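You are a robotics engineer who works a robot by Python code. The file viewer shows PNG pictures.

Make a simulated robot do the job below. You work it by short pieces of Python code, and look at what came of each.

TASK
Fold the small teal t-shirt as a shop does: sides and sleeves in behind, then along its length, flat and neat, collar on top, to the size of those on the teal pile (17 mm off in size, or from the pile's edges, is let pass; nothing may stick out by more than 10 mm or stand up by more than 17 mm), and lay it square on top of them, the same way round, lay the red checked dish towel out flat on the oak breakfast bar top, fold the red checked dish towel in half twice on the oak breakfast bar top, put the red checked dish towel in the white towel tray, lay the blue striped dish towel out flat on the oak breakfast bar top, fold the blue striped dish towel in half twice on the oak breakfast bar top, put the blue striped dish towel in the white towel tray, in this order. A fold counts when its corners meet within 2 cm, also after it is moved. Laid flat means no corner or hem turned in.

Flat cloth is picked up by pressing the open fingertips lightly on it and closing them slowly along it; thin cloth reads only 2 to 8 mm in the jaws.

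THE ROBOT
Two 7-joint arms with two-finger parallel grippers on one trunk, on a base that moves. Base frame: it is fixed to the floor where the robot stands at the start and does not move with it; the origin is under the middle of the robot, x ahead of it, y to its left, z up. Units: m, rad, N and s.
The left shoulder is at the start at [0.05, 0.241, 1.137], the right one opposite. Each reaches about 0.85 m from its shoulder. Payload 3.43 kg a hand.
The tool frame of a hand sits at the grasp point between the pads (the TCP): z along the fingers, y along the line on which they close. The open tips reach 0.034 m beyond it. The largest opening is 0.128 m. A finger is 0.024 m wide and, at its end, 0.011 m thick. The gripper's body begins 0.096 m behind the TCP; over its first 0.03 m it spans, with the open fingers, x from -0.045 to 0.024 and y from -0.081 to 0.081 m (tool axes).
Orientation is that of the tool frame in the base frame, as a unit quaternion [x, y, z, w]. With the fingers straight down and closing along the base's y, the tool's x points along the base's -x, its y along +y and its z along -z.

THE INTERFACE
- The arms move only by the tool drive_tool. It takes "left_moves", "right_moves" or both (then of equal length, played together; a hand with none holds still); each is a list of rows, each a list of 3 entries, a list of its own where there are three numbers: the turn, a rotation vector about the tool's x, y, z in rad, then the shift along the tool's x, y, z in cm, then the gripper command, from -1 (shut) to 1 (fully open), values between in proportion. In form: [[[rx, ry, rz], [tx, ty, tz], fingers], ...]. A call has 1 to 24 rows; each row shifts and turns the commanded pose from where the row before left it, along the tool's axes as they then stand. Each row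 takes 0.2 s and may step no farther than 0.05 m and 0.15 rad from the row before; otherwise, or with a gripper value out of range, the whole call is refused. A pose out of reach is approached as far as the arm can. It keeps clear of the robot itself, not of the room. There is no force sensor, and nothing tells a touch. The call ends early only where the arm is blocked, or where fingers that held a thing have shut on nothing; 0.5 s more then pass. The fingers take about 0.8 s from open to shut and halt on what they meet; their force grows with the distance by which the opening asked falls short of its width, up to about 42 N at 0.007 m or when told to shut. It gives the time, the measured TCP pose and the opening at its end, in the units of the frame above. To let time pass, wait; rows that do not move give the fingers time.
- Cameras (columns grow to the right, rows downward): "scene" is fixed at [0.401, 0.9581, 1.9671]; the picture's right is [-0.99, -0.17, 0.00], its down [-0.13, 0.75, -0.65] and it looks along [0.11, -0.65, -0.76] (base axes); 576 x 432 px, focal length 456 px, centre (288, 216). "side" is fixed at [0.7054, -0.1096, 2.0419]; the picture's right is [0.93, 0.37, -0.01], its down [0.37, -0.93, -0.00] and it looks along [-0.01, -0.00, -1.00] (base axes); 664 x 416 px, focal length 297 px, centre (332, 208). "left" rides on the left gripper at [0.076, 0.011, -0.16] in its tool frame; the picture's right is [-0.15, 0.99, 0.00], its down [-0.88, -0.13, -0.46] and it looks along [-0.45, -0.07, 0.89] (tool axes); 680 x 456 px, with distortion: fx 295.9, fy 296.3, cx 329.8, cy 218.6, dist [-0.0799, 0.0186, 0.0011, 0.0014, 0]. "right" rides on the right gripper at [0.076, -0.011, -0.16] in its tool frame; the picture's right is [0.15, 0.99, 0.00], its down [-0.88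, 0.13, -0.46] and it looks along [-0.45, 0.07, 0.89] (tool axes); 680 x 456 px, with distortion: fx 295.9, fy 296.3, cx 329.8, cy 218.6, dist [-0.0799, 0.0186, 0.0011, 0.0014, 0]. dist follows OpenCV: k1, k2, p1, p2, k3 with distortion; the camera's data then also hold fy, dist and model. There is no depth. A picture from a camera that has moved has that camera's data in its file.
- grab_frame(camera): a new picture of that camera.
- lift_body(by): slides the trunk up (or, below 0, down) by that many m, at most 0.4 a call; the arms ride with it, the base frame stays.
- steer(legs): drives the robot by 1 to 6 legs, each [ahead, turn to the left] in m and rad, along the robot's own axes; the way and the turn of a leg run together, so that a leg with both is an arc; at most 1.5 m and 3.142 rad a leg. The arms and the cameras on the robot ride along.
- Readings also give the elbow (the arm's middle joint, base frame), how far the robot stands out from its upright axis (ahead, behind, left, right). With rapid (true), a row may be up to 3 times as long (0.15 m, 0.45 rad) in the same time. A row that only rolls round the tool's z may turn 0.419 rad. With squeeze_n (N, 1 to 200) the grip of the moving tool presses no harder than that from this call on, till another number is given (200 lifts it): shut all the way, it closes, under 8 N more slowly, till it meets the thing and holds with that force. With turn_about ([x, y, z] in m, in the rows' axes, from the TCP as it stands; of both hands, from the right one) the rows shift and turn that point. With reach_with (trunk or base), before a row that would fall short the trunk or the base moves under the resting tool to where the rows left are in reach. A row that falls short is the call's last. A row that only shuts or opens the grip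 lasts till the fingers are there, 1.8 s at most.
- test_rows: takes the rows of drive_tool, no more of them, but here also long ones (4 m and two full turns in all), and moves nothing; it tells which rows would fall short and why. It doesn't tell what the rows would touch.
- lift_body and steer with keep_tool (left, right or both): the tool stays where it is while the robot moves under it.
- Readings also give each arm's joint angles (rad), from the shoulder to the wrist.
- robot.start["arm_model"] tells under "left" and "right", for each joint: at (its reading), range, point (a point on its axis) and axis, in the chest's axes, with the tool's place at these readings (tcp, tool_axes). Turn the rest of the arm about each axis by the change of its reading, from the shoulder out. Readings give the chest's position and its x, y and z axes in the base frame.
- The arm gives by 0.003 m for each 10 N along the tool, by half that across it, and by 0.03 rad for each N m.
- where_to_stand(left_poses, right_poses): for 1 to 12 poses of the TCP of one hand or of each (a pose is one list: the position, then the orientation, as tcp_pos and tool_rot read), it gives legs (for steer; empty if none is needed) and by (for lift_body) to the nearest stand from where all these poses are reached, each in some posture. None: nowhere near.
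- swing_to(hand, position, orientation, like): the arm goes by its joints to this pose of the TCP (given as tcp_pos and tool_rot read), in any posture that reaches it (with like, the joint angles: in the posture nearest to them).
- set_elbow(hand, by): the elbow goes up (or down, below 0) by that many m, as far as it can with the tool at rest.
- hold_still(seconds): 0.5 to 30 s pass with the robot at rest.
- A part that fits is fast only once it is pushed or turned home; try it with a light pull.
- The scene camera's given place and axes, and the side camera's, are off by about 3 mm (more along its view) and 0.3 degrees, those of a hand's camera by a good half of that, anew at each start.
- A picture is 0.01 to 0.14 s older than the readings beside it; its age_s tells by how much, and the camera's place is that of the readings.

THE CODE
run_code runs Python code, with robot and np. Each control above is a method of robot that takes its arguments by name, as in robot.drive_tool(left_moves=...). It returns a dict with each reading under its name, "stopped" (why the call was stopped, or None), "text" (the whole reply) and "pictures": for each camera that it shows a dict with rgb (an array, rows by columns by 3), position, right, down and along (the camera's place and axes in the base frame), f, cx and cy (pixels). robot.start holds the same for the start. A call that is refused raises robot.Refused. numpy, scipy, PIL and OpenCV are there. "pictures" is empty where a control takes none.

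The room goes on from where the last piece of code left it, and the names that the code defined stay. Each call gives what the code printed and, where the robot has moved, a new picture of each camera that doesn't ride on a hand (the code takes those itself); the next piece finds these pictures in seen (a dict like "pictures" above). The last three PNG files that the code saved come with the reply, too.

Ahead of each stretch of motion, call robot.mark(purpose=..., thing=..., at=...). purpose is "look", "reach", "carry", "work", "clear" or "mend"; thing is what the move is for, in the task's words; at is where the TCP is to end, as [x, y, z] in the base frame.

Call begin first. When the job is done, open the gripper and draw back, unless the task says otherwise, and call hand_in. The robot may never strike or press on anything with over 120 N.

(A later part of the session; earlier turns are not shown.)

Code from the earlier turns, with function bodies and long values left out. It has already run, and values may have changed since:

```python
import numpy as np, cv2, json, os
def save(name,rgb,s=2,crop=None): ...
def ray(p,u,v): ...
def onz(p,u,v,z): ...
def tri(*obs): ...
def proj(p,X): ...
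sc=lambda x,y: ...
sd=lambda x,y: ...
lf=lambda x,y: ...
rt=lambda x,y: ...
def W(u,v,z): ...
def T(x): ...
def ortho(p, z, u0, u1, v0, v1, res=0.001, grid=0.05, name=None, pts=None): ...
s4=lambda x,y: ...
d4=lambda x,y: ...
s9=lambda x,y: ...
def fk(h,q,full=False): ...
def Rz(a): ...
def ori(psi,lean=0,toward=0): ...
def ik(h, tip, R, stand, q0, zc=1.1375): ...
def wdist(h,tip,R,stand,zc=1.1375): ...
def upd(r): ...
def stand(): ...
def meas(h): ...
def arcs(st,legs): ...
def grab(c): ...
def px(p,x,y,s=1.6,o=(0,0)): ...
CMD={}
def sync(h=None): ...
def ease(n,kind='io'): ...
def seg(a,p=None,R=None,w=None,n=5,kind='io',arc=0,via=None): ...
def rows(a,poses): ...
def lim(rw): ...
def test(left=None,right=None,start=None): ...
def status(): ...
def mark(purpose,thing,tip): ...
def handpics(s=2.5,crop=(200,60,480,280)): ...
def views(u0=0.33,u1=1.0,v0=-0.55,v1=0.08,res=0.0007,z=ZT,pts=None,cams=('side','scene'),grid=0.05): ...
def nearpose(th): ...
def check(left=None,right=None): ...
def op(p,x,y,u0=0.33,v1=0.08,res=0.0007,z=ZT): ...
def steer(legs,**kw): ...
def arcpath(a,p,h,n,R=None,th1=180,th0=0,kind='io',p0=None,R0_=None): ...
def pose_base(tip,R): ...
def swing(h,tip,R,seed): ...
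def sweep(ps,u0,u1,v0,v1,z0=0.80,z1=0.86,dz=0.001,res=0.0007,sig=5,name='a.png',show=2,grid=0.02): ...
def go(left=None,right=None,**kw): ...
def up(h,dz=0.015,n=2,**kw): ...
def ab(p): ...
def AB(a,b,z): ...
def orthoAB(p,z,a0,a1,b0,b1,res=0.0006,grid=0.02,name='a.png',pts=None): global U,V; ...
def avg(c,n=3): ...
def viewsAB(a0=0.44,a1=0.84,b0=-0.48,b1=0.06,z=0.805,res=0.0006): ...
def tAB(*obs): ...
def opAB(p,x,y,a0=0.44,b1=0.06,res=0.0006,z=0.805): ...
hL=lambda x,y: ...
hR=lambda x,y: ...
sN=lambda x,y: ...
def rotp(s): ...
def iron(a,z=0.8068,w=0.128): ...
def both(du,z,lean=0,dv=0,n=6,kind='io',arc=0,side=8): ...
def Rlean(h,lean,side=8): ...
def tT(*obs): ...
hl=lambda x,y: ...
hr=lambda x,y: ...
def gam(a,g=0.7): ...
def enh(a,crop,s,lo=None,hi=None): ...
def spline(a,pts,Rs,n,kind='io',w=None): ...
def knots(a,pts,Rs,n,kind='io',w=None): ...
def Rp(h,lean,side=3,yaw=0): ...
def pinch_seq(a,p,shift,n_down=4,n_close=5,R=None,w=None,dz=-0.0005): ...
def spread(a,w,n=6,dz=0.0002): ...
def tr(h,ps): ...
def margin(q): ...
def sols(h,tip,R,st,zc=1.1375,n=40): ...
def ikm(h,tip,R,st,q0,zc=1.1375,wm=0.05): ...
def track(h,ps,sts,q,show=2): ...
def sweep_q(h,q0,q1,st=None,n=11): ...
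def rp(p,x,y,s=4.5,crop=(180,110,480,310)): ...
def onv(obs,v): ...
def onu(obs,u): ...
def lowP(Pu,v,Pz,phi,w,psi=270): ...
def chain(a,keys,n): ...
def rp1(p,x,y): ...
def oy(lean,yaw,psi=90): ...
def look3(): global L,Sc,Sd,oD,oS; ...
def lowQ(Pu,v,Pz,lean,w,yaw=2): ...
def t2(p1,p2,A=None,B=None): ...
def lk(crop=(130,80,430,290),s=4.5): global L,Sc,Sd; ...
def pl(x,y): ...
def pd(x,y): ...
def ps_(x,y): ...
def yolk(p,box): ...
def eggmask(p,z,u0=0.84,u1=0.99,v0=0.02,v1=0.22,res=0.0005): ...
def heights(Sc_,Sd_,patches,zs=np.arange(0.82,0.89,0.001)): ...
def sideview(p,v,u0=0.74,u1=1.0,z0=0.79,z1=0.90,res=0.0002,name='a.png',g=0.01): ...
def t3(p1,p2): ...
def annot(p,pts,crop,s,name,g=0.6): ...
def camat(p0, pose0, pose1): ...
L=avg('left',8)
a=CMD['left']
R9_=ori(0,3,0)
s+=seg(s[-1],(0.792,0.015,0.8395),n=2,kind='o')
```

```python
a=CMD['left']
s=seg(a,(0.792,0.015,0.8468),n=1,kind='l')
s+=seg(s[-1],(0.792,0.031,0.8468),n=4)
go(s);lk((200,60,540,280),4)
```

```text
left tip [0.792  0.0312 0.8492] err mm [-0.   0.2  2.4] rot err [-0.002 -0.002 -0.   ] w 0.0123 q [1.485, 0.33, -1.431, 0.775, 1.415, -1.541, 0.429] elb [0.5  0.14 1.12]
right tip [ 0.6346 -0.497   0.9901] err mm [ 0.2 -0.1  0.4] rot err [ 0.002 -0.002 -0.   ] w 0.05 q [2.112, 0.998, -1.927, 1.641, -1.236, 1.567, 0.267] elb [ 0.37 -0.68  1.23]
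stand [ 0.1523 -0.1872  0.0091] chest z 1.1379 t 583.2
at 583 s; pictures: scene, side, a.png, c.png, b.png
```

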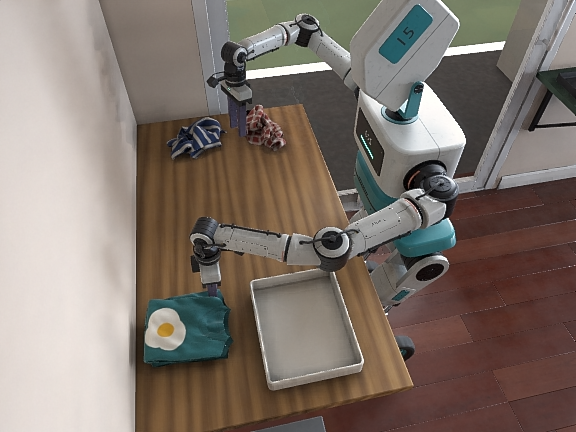

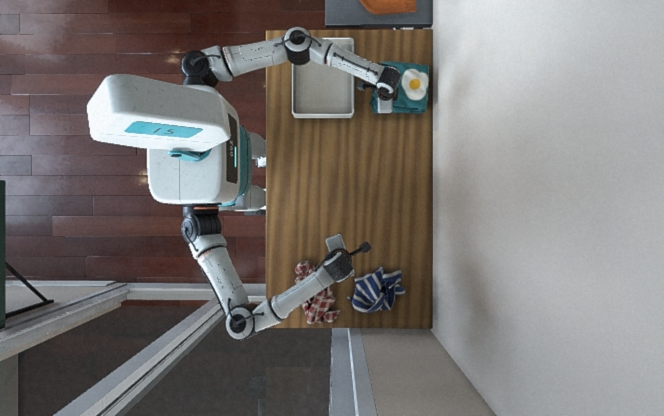

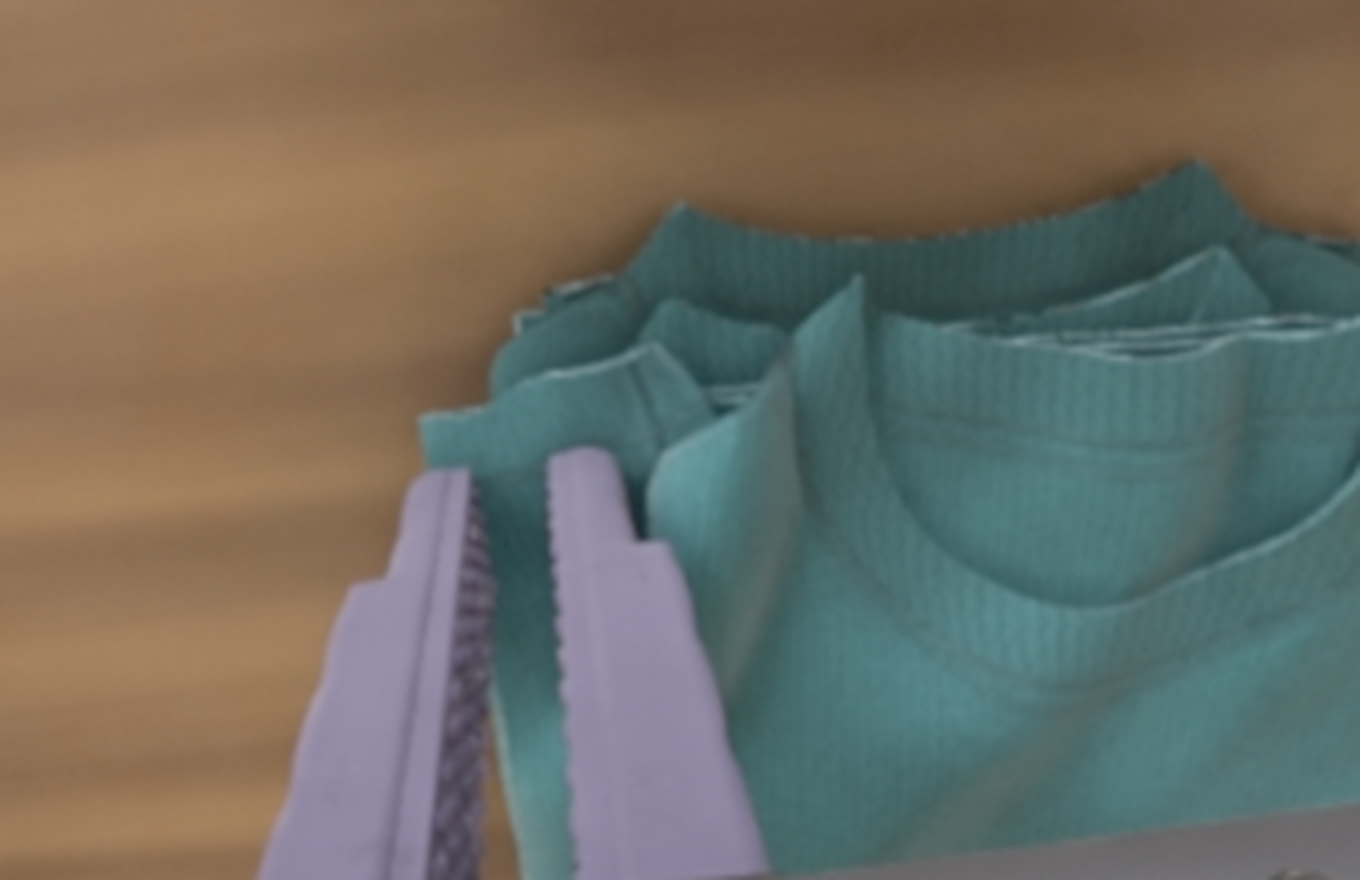

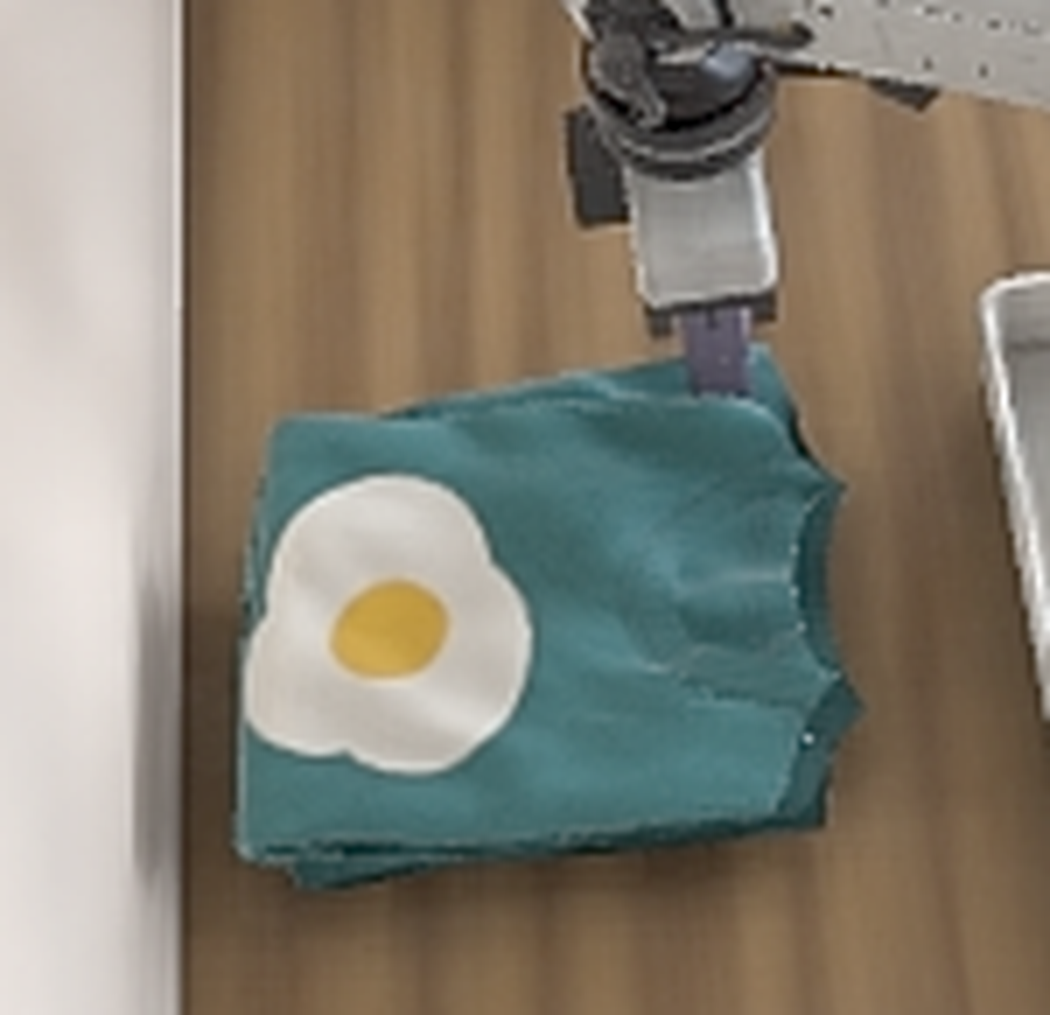

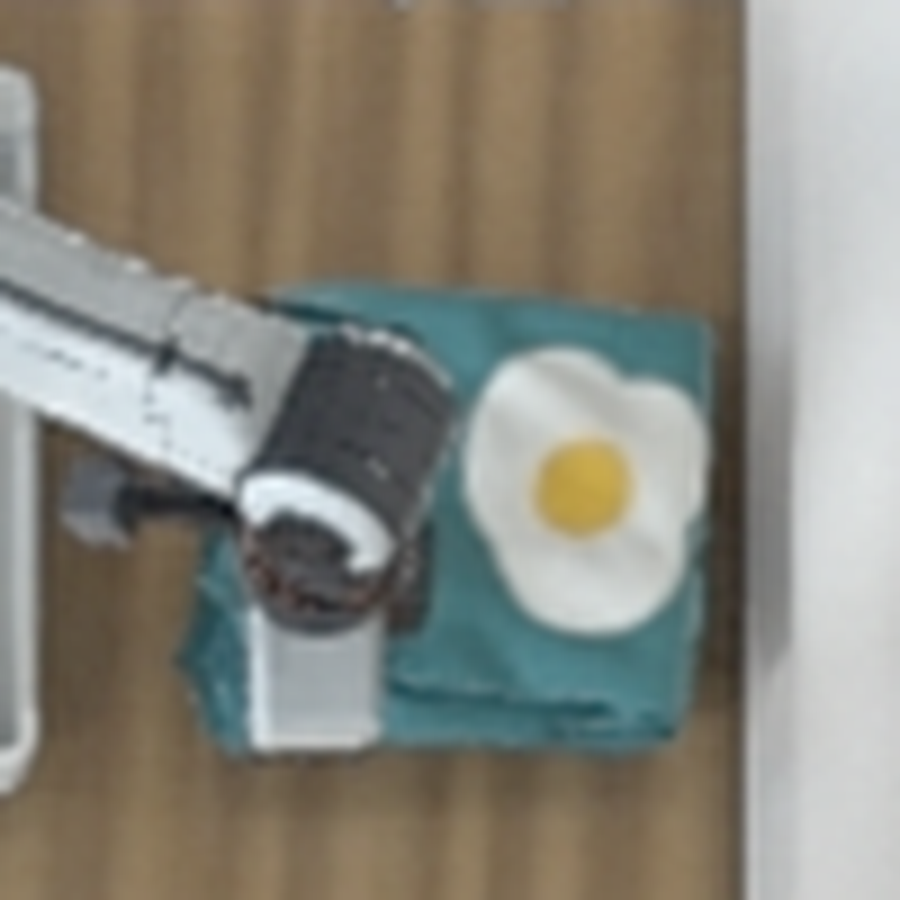

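```python
a=CMD['left']
s=seg(a,(0.792,0.039,0.8468),n=3)
s+=seg(s[-1],(0.792,0.039,0.842),n=1,kind='l')
s+=seg(s[-1],(0.792,0.039,0.8418),n=1,kind='l')
mark('reach','shoulder of the teal t-shirt',(0.785,0.05,0.895))
s+=spline(s[-1],[(0.792,0.037,0.858),(0.789,0.040,0.88),(0.785,0.05,0.90)],[R9_,R9_,ori(0,7,0)],6,w=[0.013,0.018,0.03])
go(s);lk((200,40,560,280),3.7)
ortho(dict(L,rgb=gam(L['rgb'])),0.855,0.70,1.02,-0.03,0.26,0.0003,0.02,name='c.png')
```

```text
left tip [0.7842 0.0506 0.9024] err mm [-0.8  0.6  2.4] rot err [-0.002 -0.006 -0.   ] w 0.0298 q [1.567, 0.48, -1.442, 1.014, 1.438, -1.567, 0.518] elb [0.48 0.18 1.14]
right tip [ 0.6345 -0.4966  0.9902] err mm [0.1 0.3 0.5] rot err [ 0.002 -0.002 -0.   ] w 0.05 q [2.112, 0.998, -1.925, 1.641, -1.234, 1.567, 0.267] elb [ 0.37 -0.68  1.23]
stand [ 0.1523 -0.1871  0.0091] chest z 1.1378 t 585.7
at 586 s; pictures: scene, side, a.png, b.png, c.png
```

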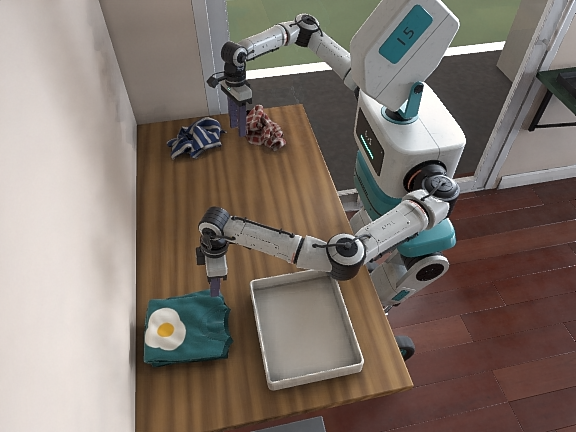

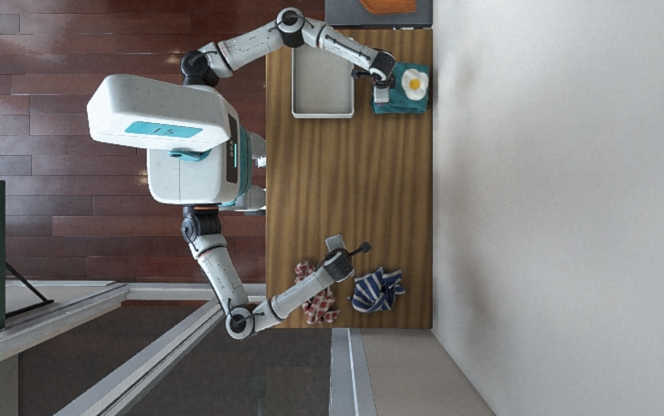

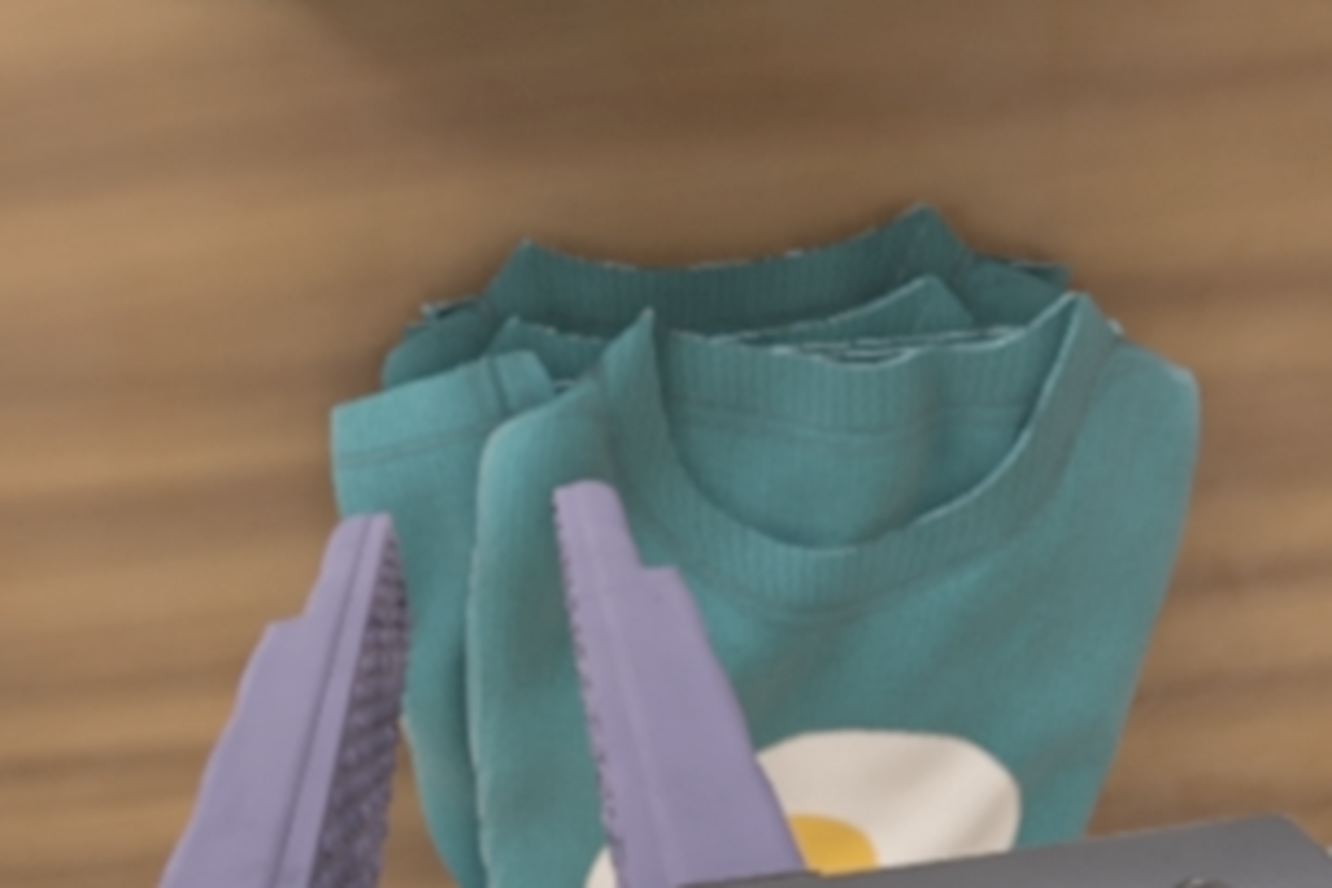

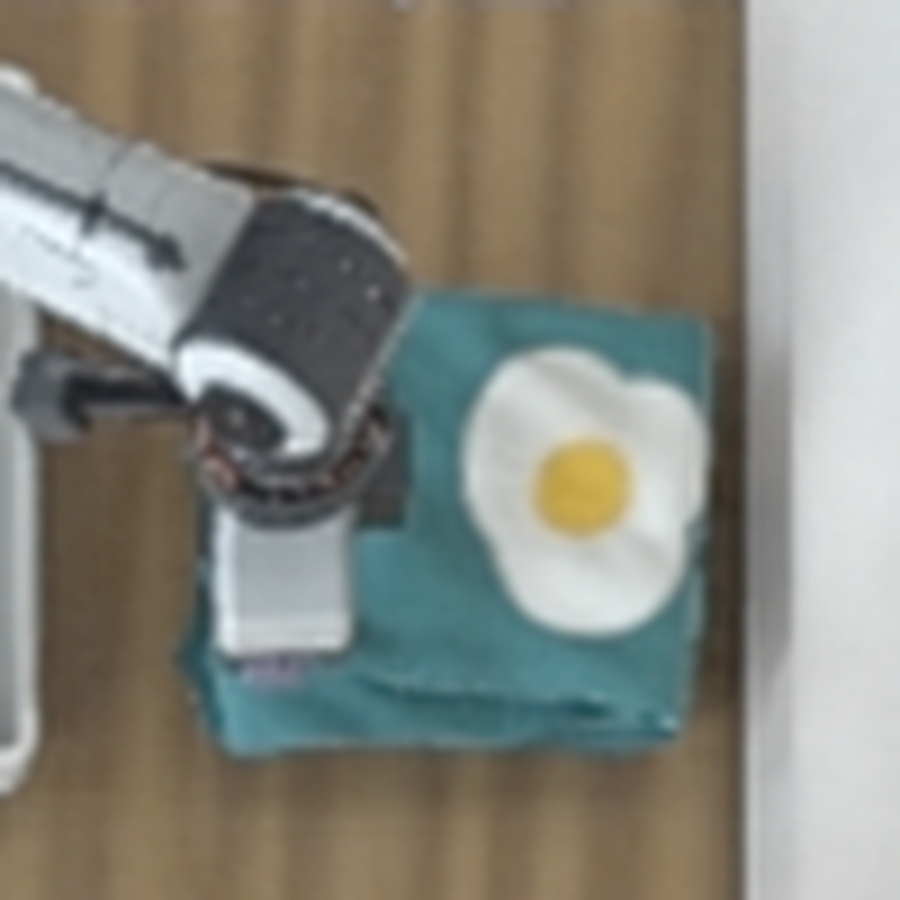

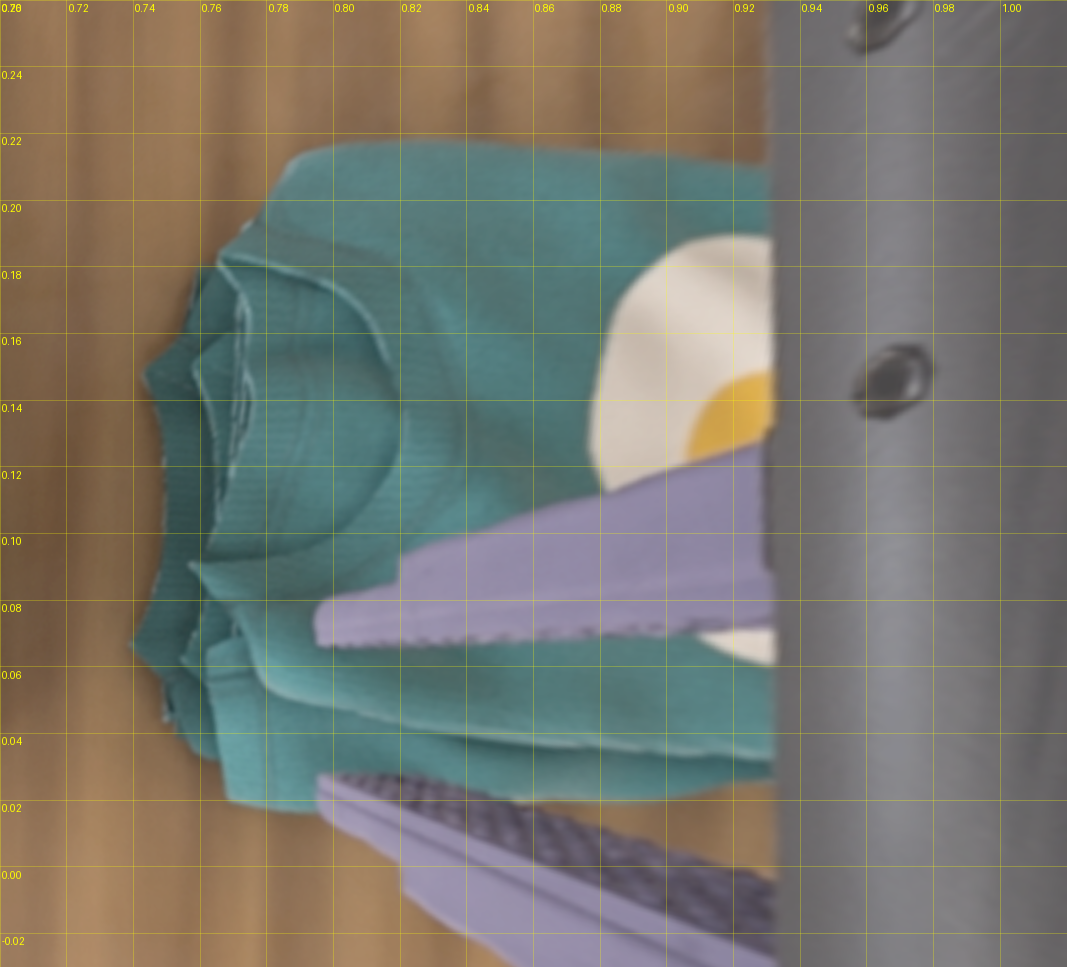

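```python
a=CMD['left']
mark('work','shoulder of the teal t-shirt',(0.793,0.038,0.855))
R4b=ori(0,6,0)
s=spline(a,[(0.795,0.055,0.874),(0.798,0.056,0.8525)],[R4b,R4b],4,w=[0.028,0.025])
s+=seg(s[-1],(0.798,0.048,0.852),w=0.0,n=4,kind='l')
s+=[(s[-1][0]+[0,0,0.0003],R4b,0.0),(s[-1][0]+[0,0,0.0006],R4b,0.0)]
s+=spline(s[-1],[(0.797,0.046,0.860),(0.794,0.038,0.860)],[R4b,R4b],4)
go(s);lk((200,40,560,280),3.7)
```

```text
left tip [0.7938 0.038  0.8625] err mm [-0.2 -0.   2.5] rot err [-0.    -0.001  0.   ] w 0.0049 q [1.503, 0.4, -1.438, 0.895, 1.407, -1.52, 0.48] elb [0.49 0.16 1.12]
right tip [ 0.6346 -0.4969  0.99  ] err mm [ 0.2 -0.1  0.3] rot err [0. 0. 0.] w 0.05 q [2.112, 0.998, -1.927, 1.641, -1.236, 1.567, 0.267] elb [ 0.37 -0.68  1.23]
stand [ 0.1523 -0.1871  0.0091] chest z 1.1378 t 589.0
at 589 s; pictures: scene, side, a.png, c.png, b.png
```

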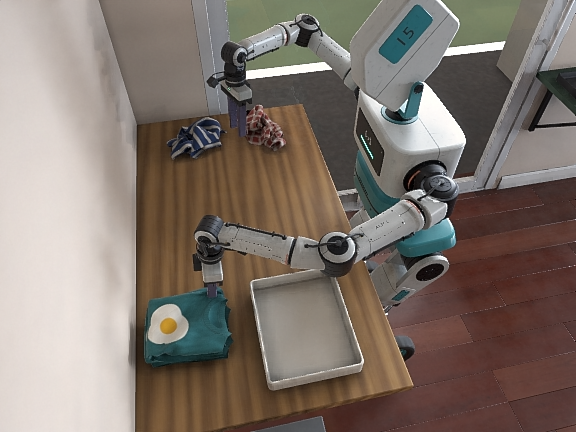

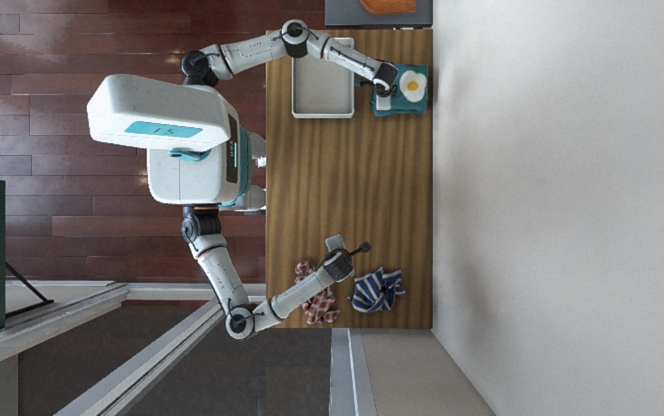

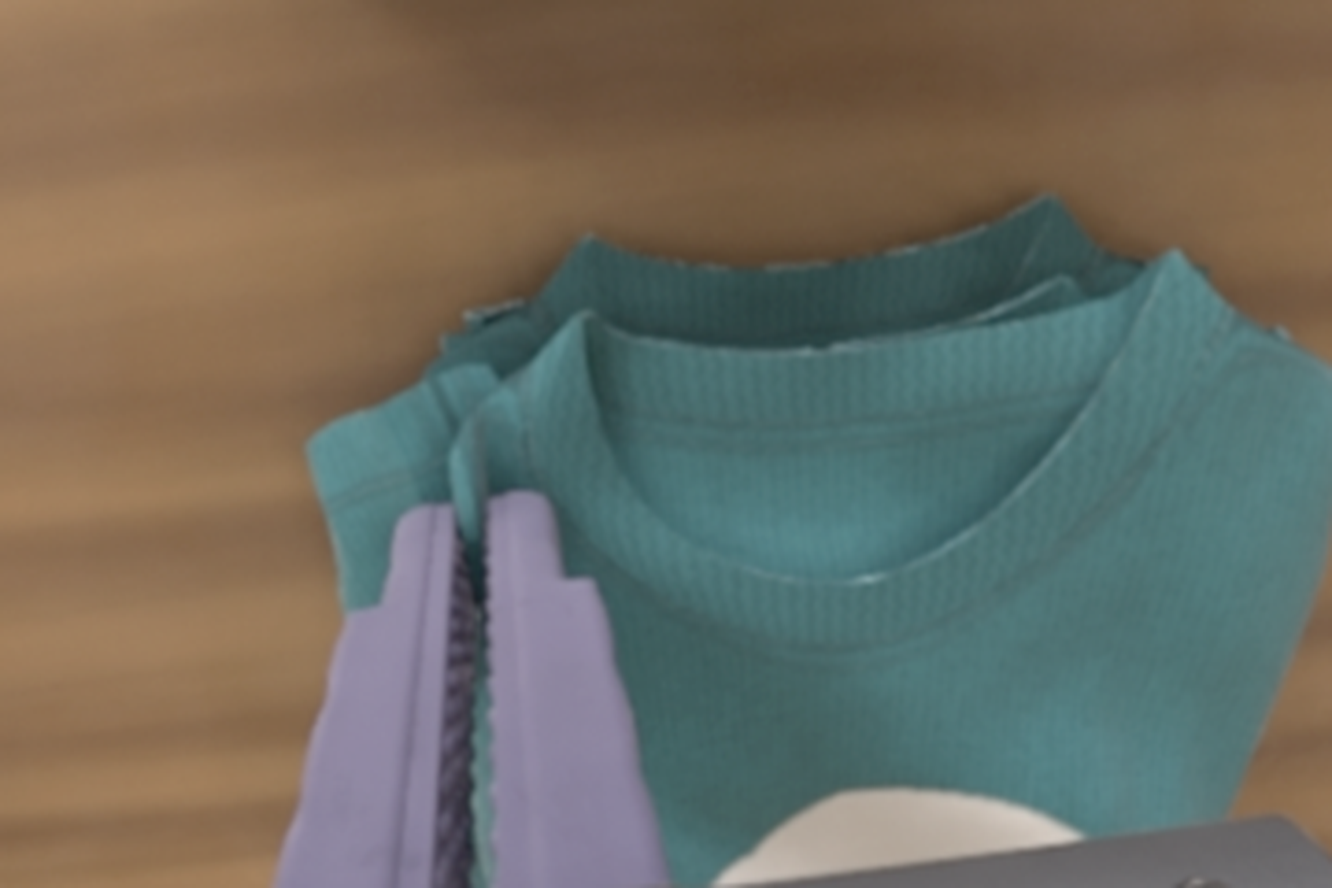

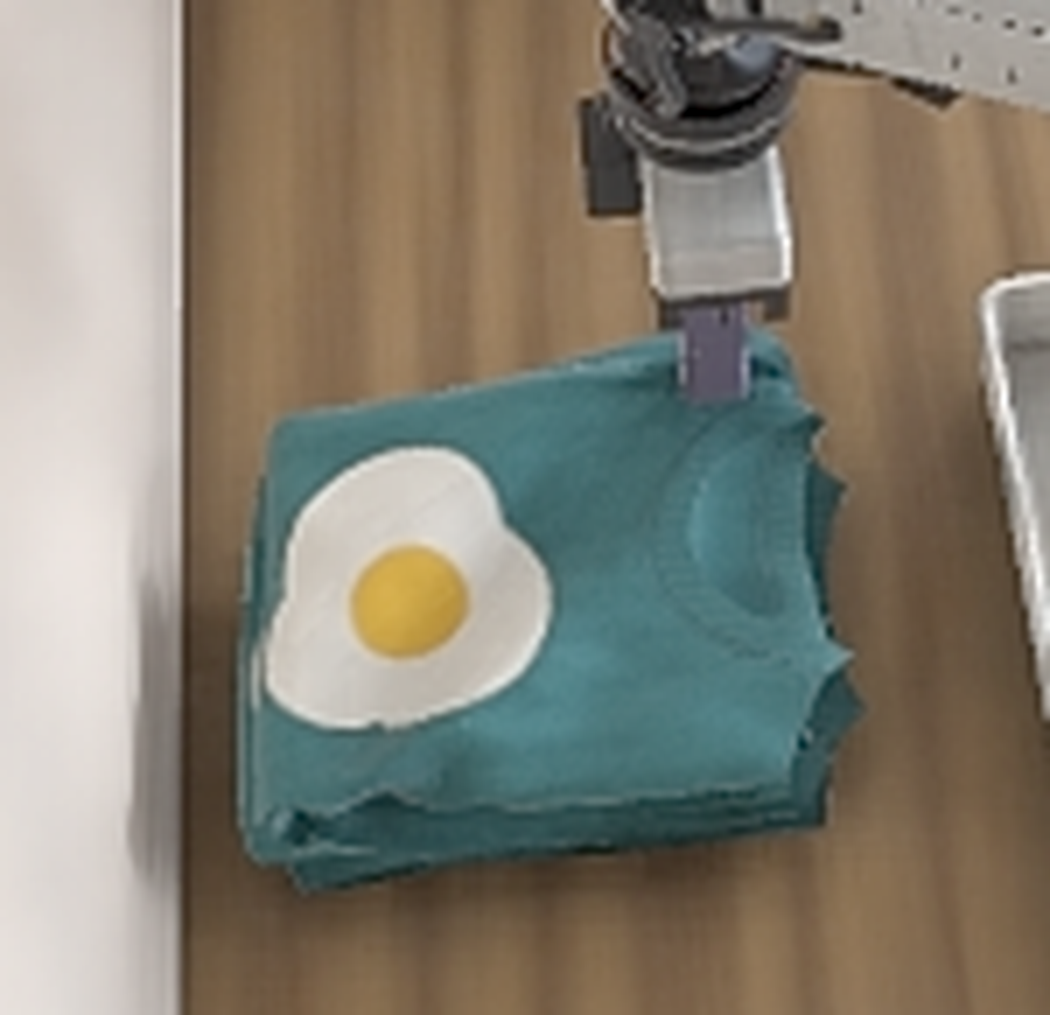

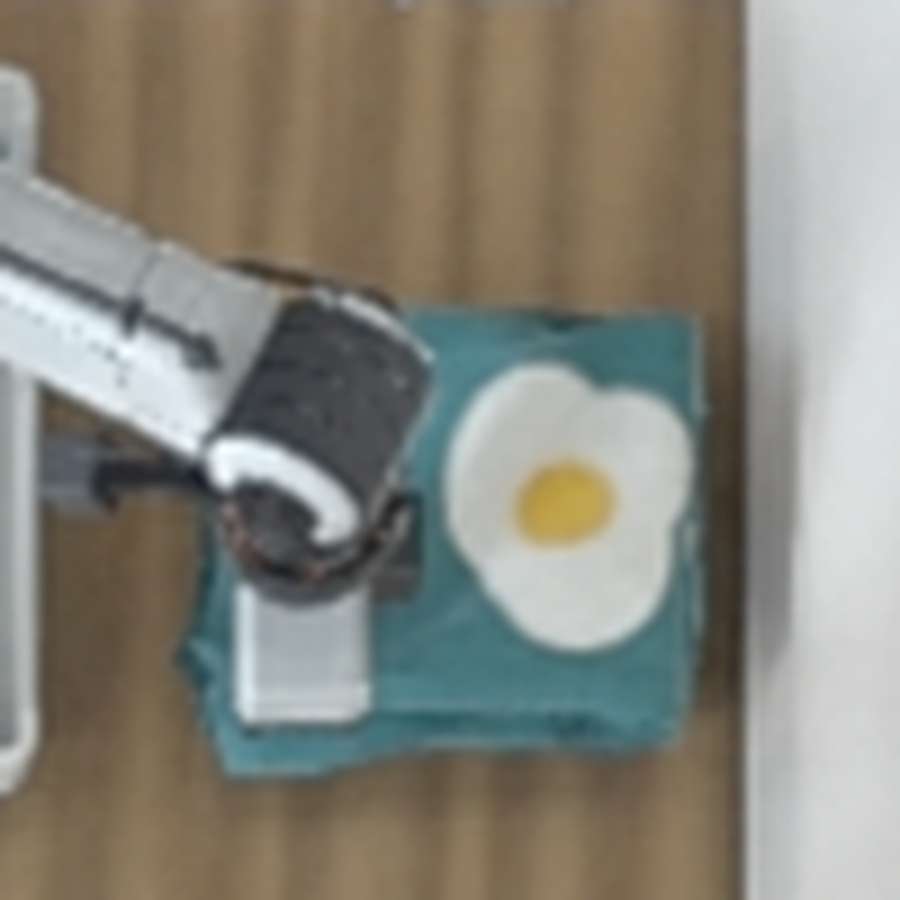

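```python
a=CMD['left']
mark('mend','hem flap of the teal t-shirt',(0.797,0.06,0.858))
s=seg(a,(0.797,0.060,0.858),n=5)
go(s);lk((200,40,560,280),3.7)
```

```text
left tip [0.7974 0.0604 0.8601] err mm [0.4 0.4 2.1] rot err [-0.002 -0.001 -0.   ] w 0.0036 q [1.496, 0.422, -1.429, 0.864, 1.405, -1.515, 0.422] elb [0.49 0.17 1.12]
right tip [ 0.6346 -0.4969  0.99  ] err mm [ 0.3 -0.   0.3] rot err [ 0.002 -0.002 -0.   ] w 0.05 q [2.112, 0.998, -1.927, 1.641, -1.236, 1.567, 0.267] elb [ 0.37 -0.68  1.23]
stand [ 0.1523 -0.1871  0.0091] chest z 1.1378 t 590.7
at 591 s; pictures: scene, side, a.png, c.png, b.png
```

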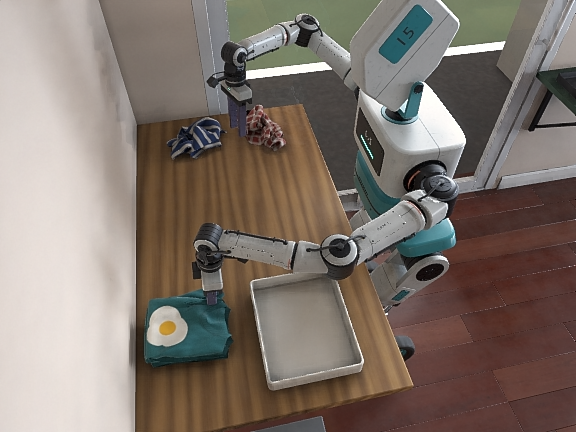

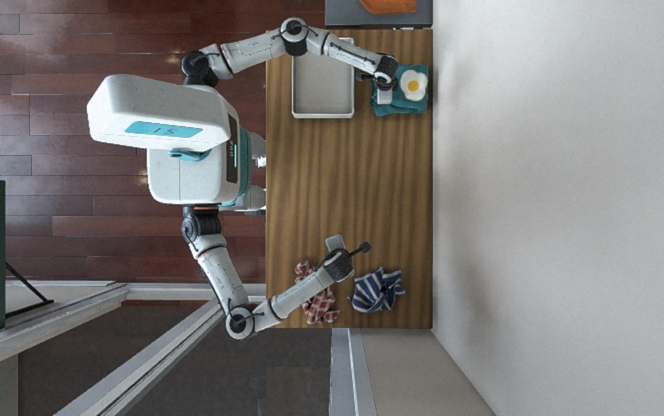

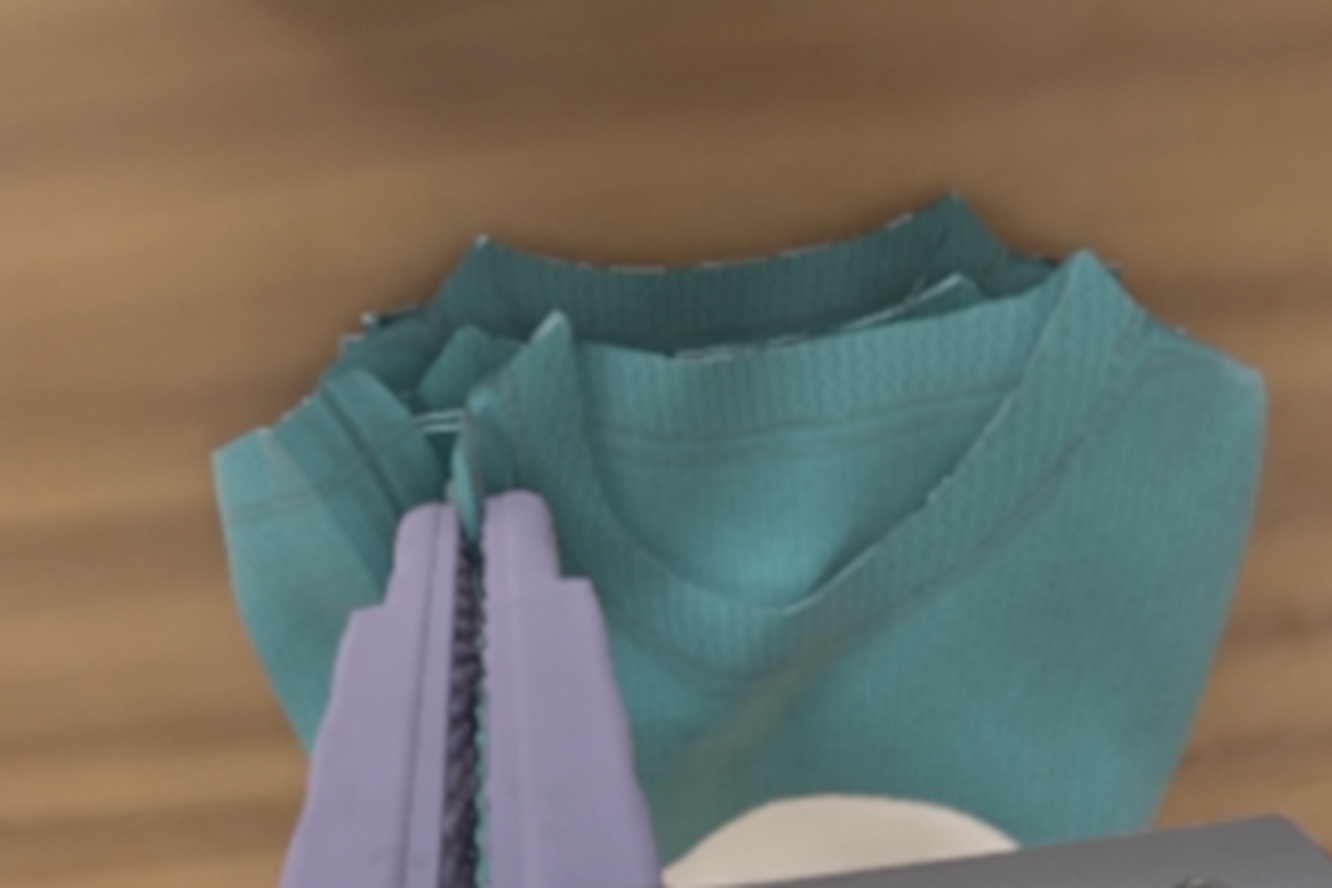

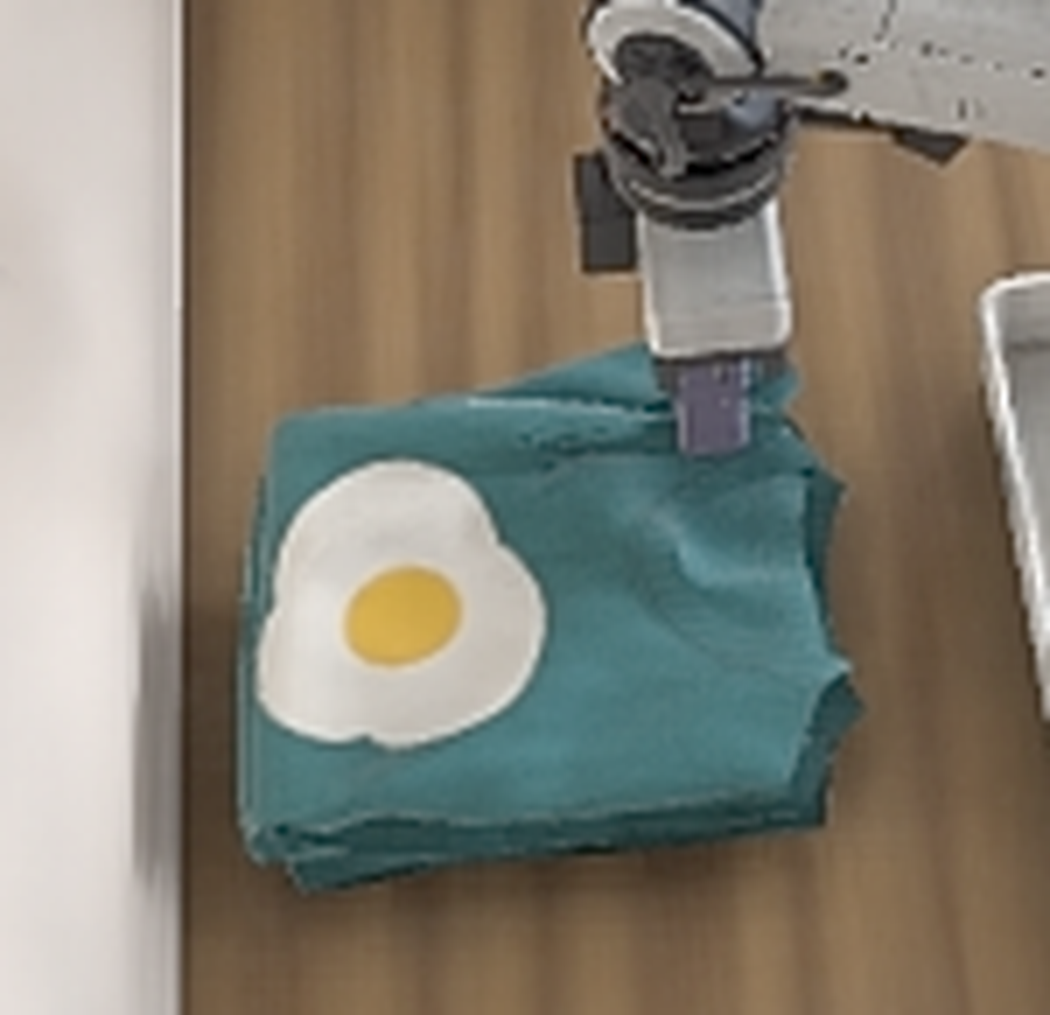

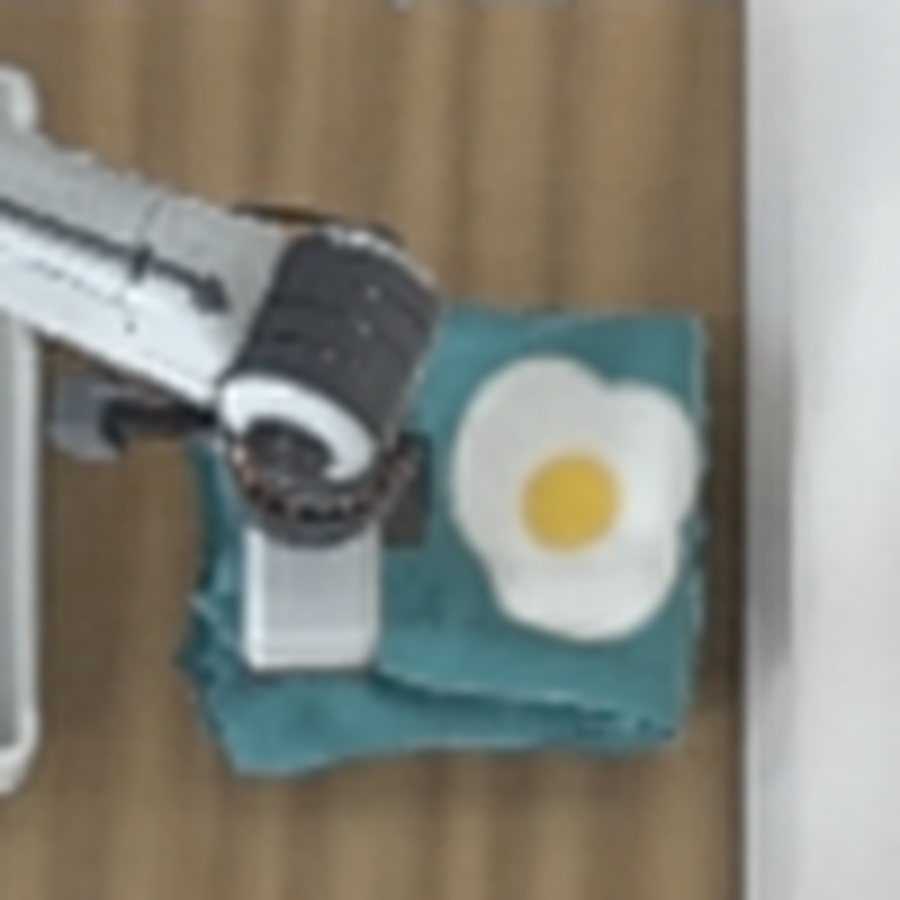

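```python
a=CMD['left']
Rt=ori(0,25,82)
s=spline(a,[(0.798,0.046,0.868),(0.799,0.028,0.866),(0.798,0.026,0.8515)],[ori(0,14,70),Rt,Rt],7)
s+=seg(s[-1],(0.798,0.054,0.8515),n=6)
go(s);lk((200,40,560,280),3.7)
```

```text
left tip [0.7977 0.0543 0.8546] err mm [-0.3  0.3  3.1] rot err [-0.001 -0.001 -0.004] w 0.0034 q [1.531, 0.094, -1.653, 0.6, 1.21, -1.641, 0.496] elb [0.51 0.07 1.12]
right tip [ 0.6346 -0.4971  0.9899] err mm [ 0.2 -0.2  0.2] rot err [ 0.002 -0.002 -0.   ] w 0.05 q [2.114, 0.997, -1.925, 1.641, -1.234, 1.569, 0.267] elb [ 0.37 -0.68  1.23]
stand [ 0.1523 -0.1872  0.0091] chest z 1.1369 t 593.9
at 594 s; pictures: scene, side, a.png, c.png, b.png
```

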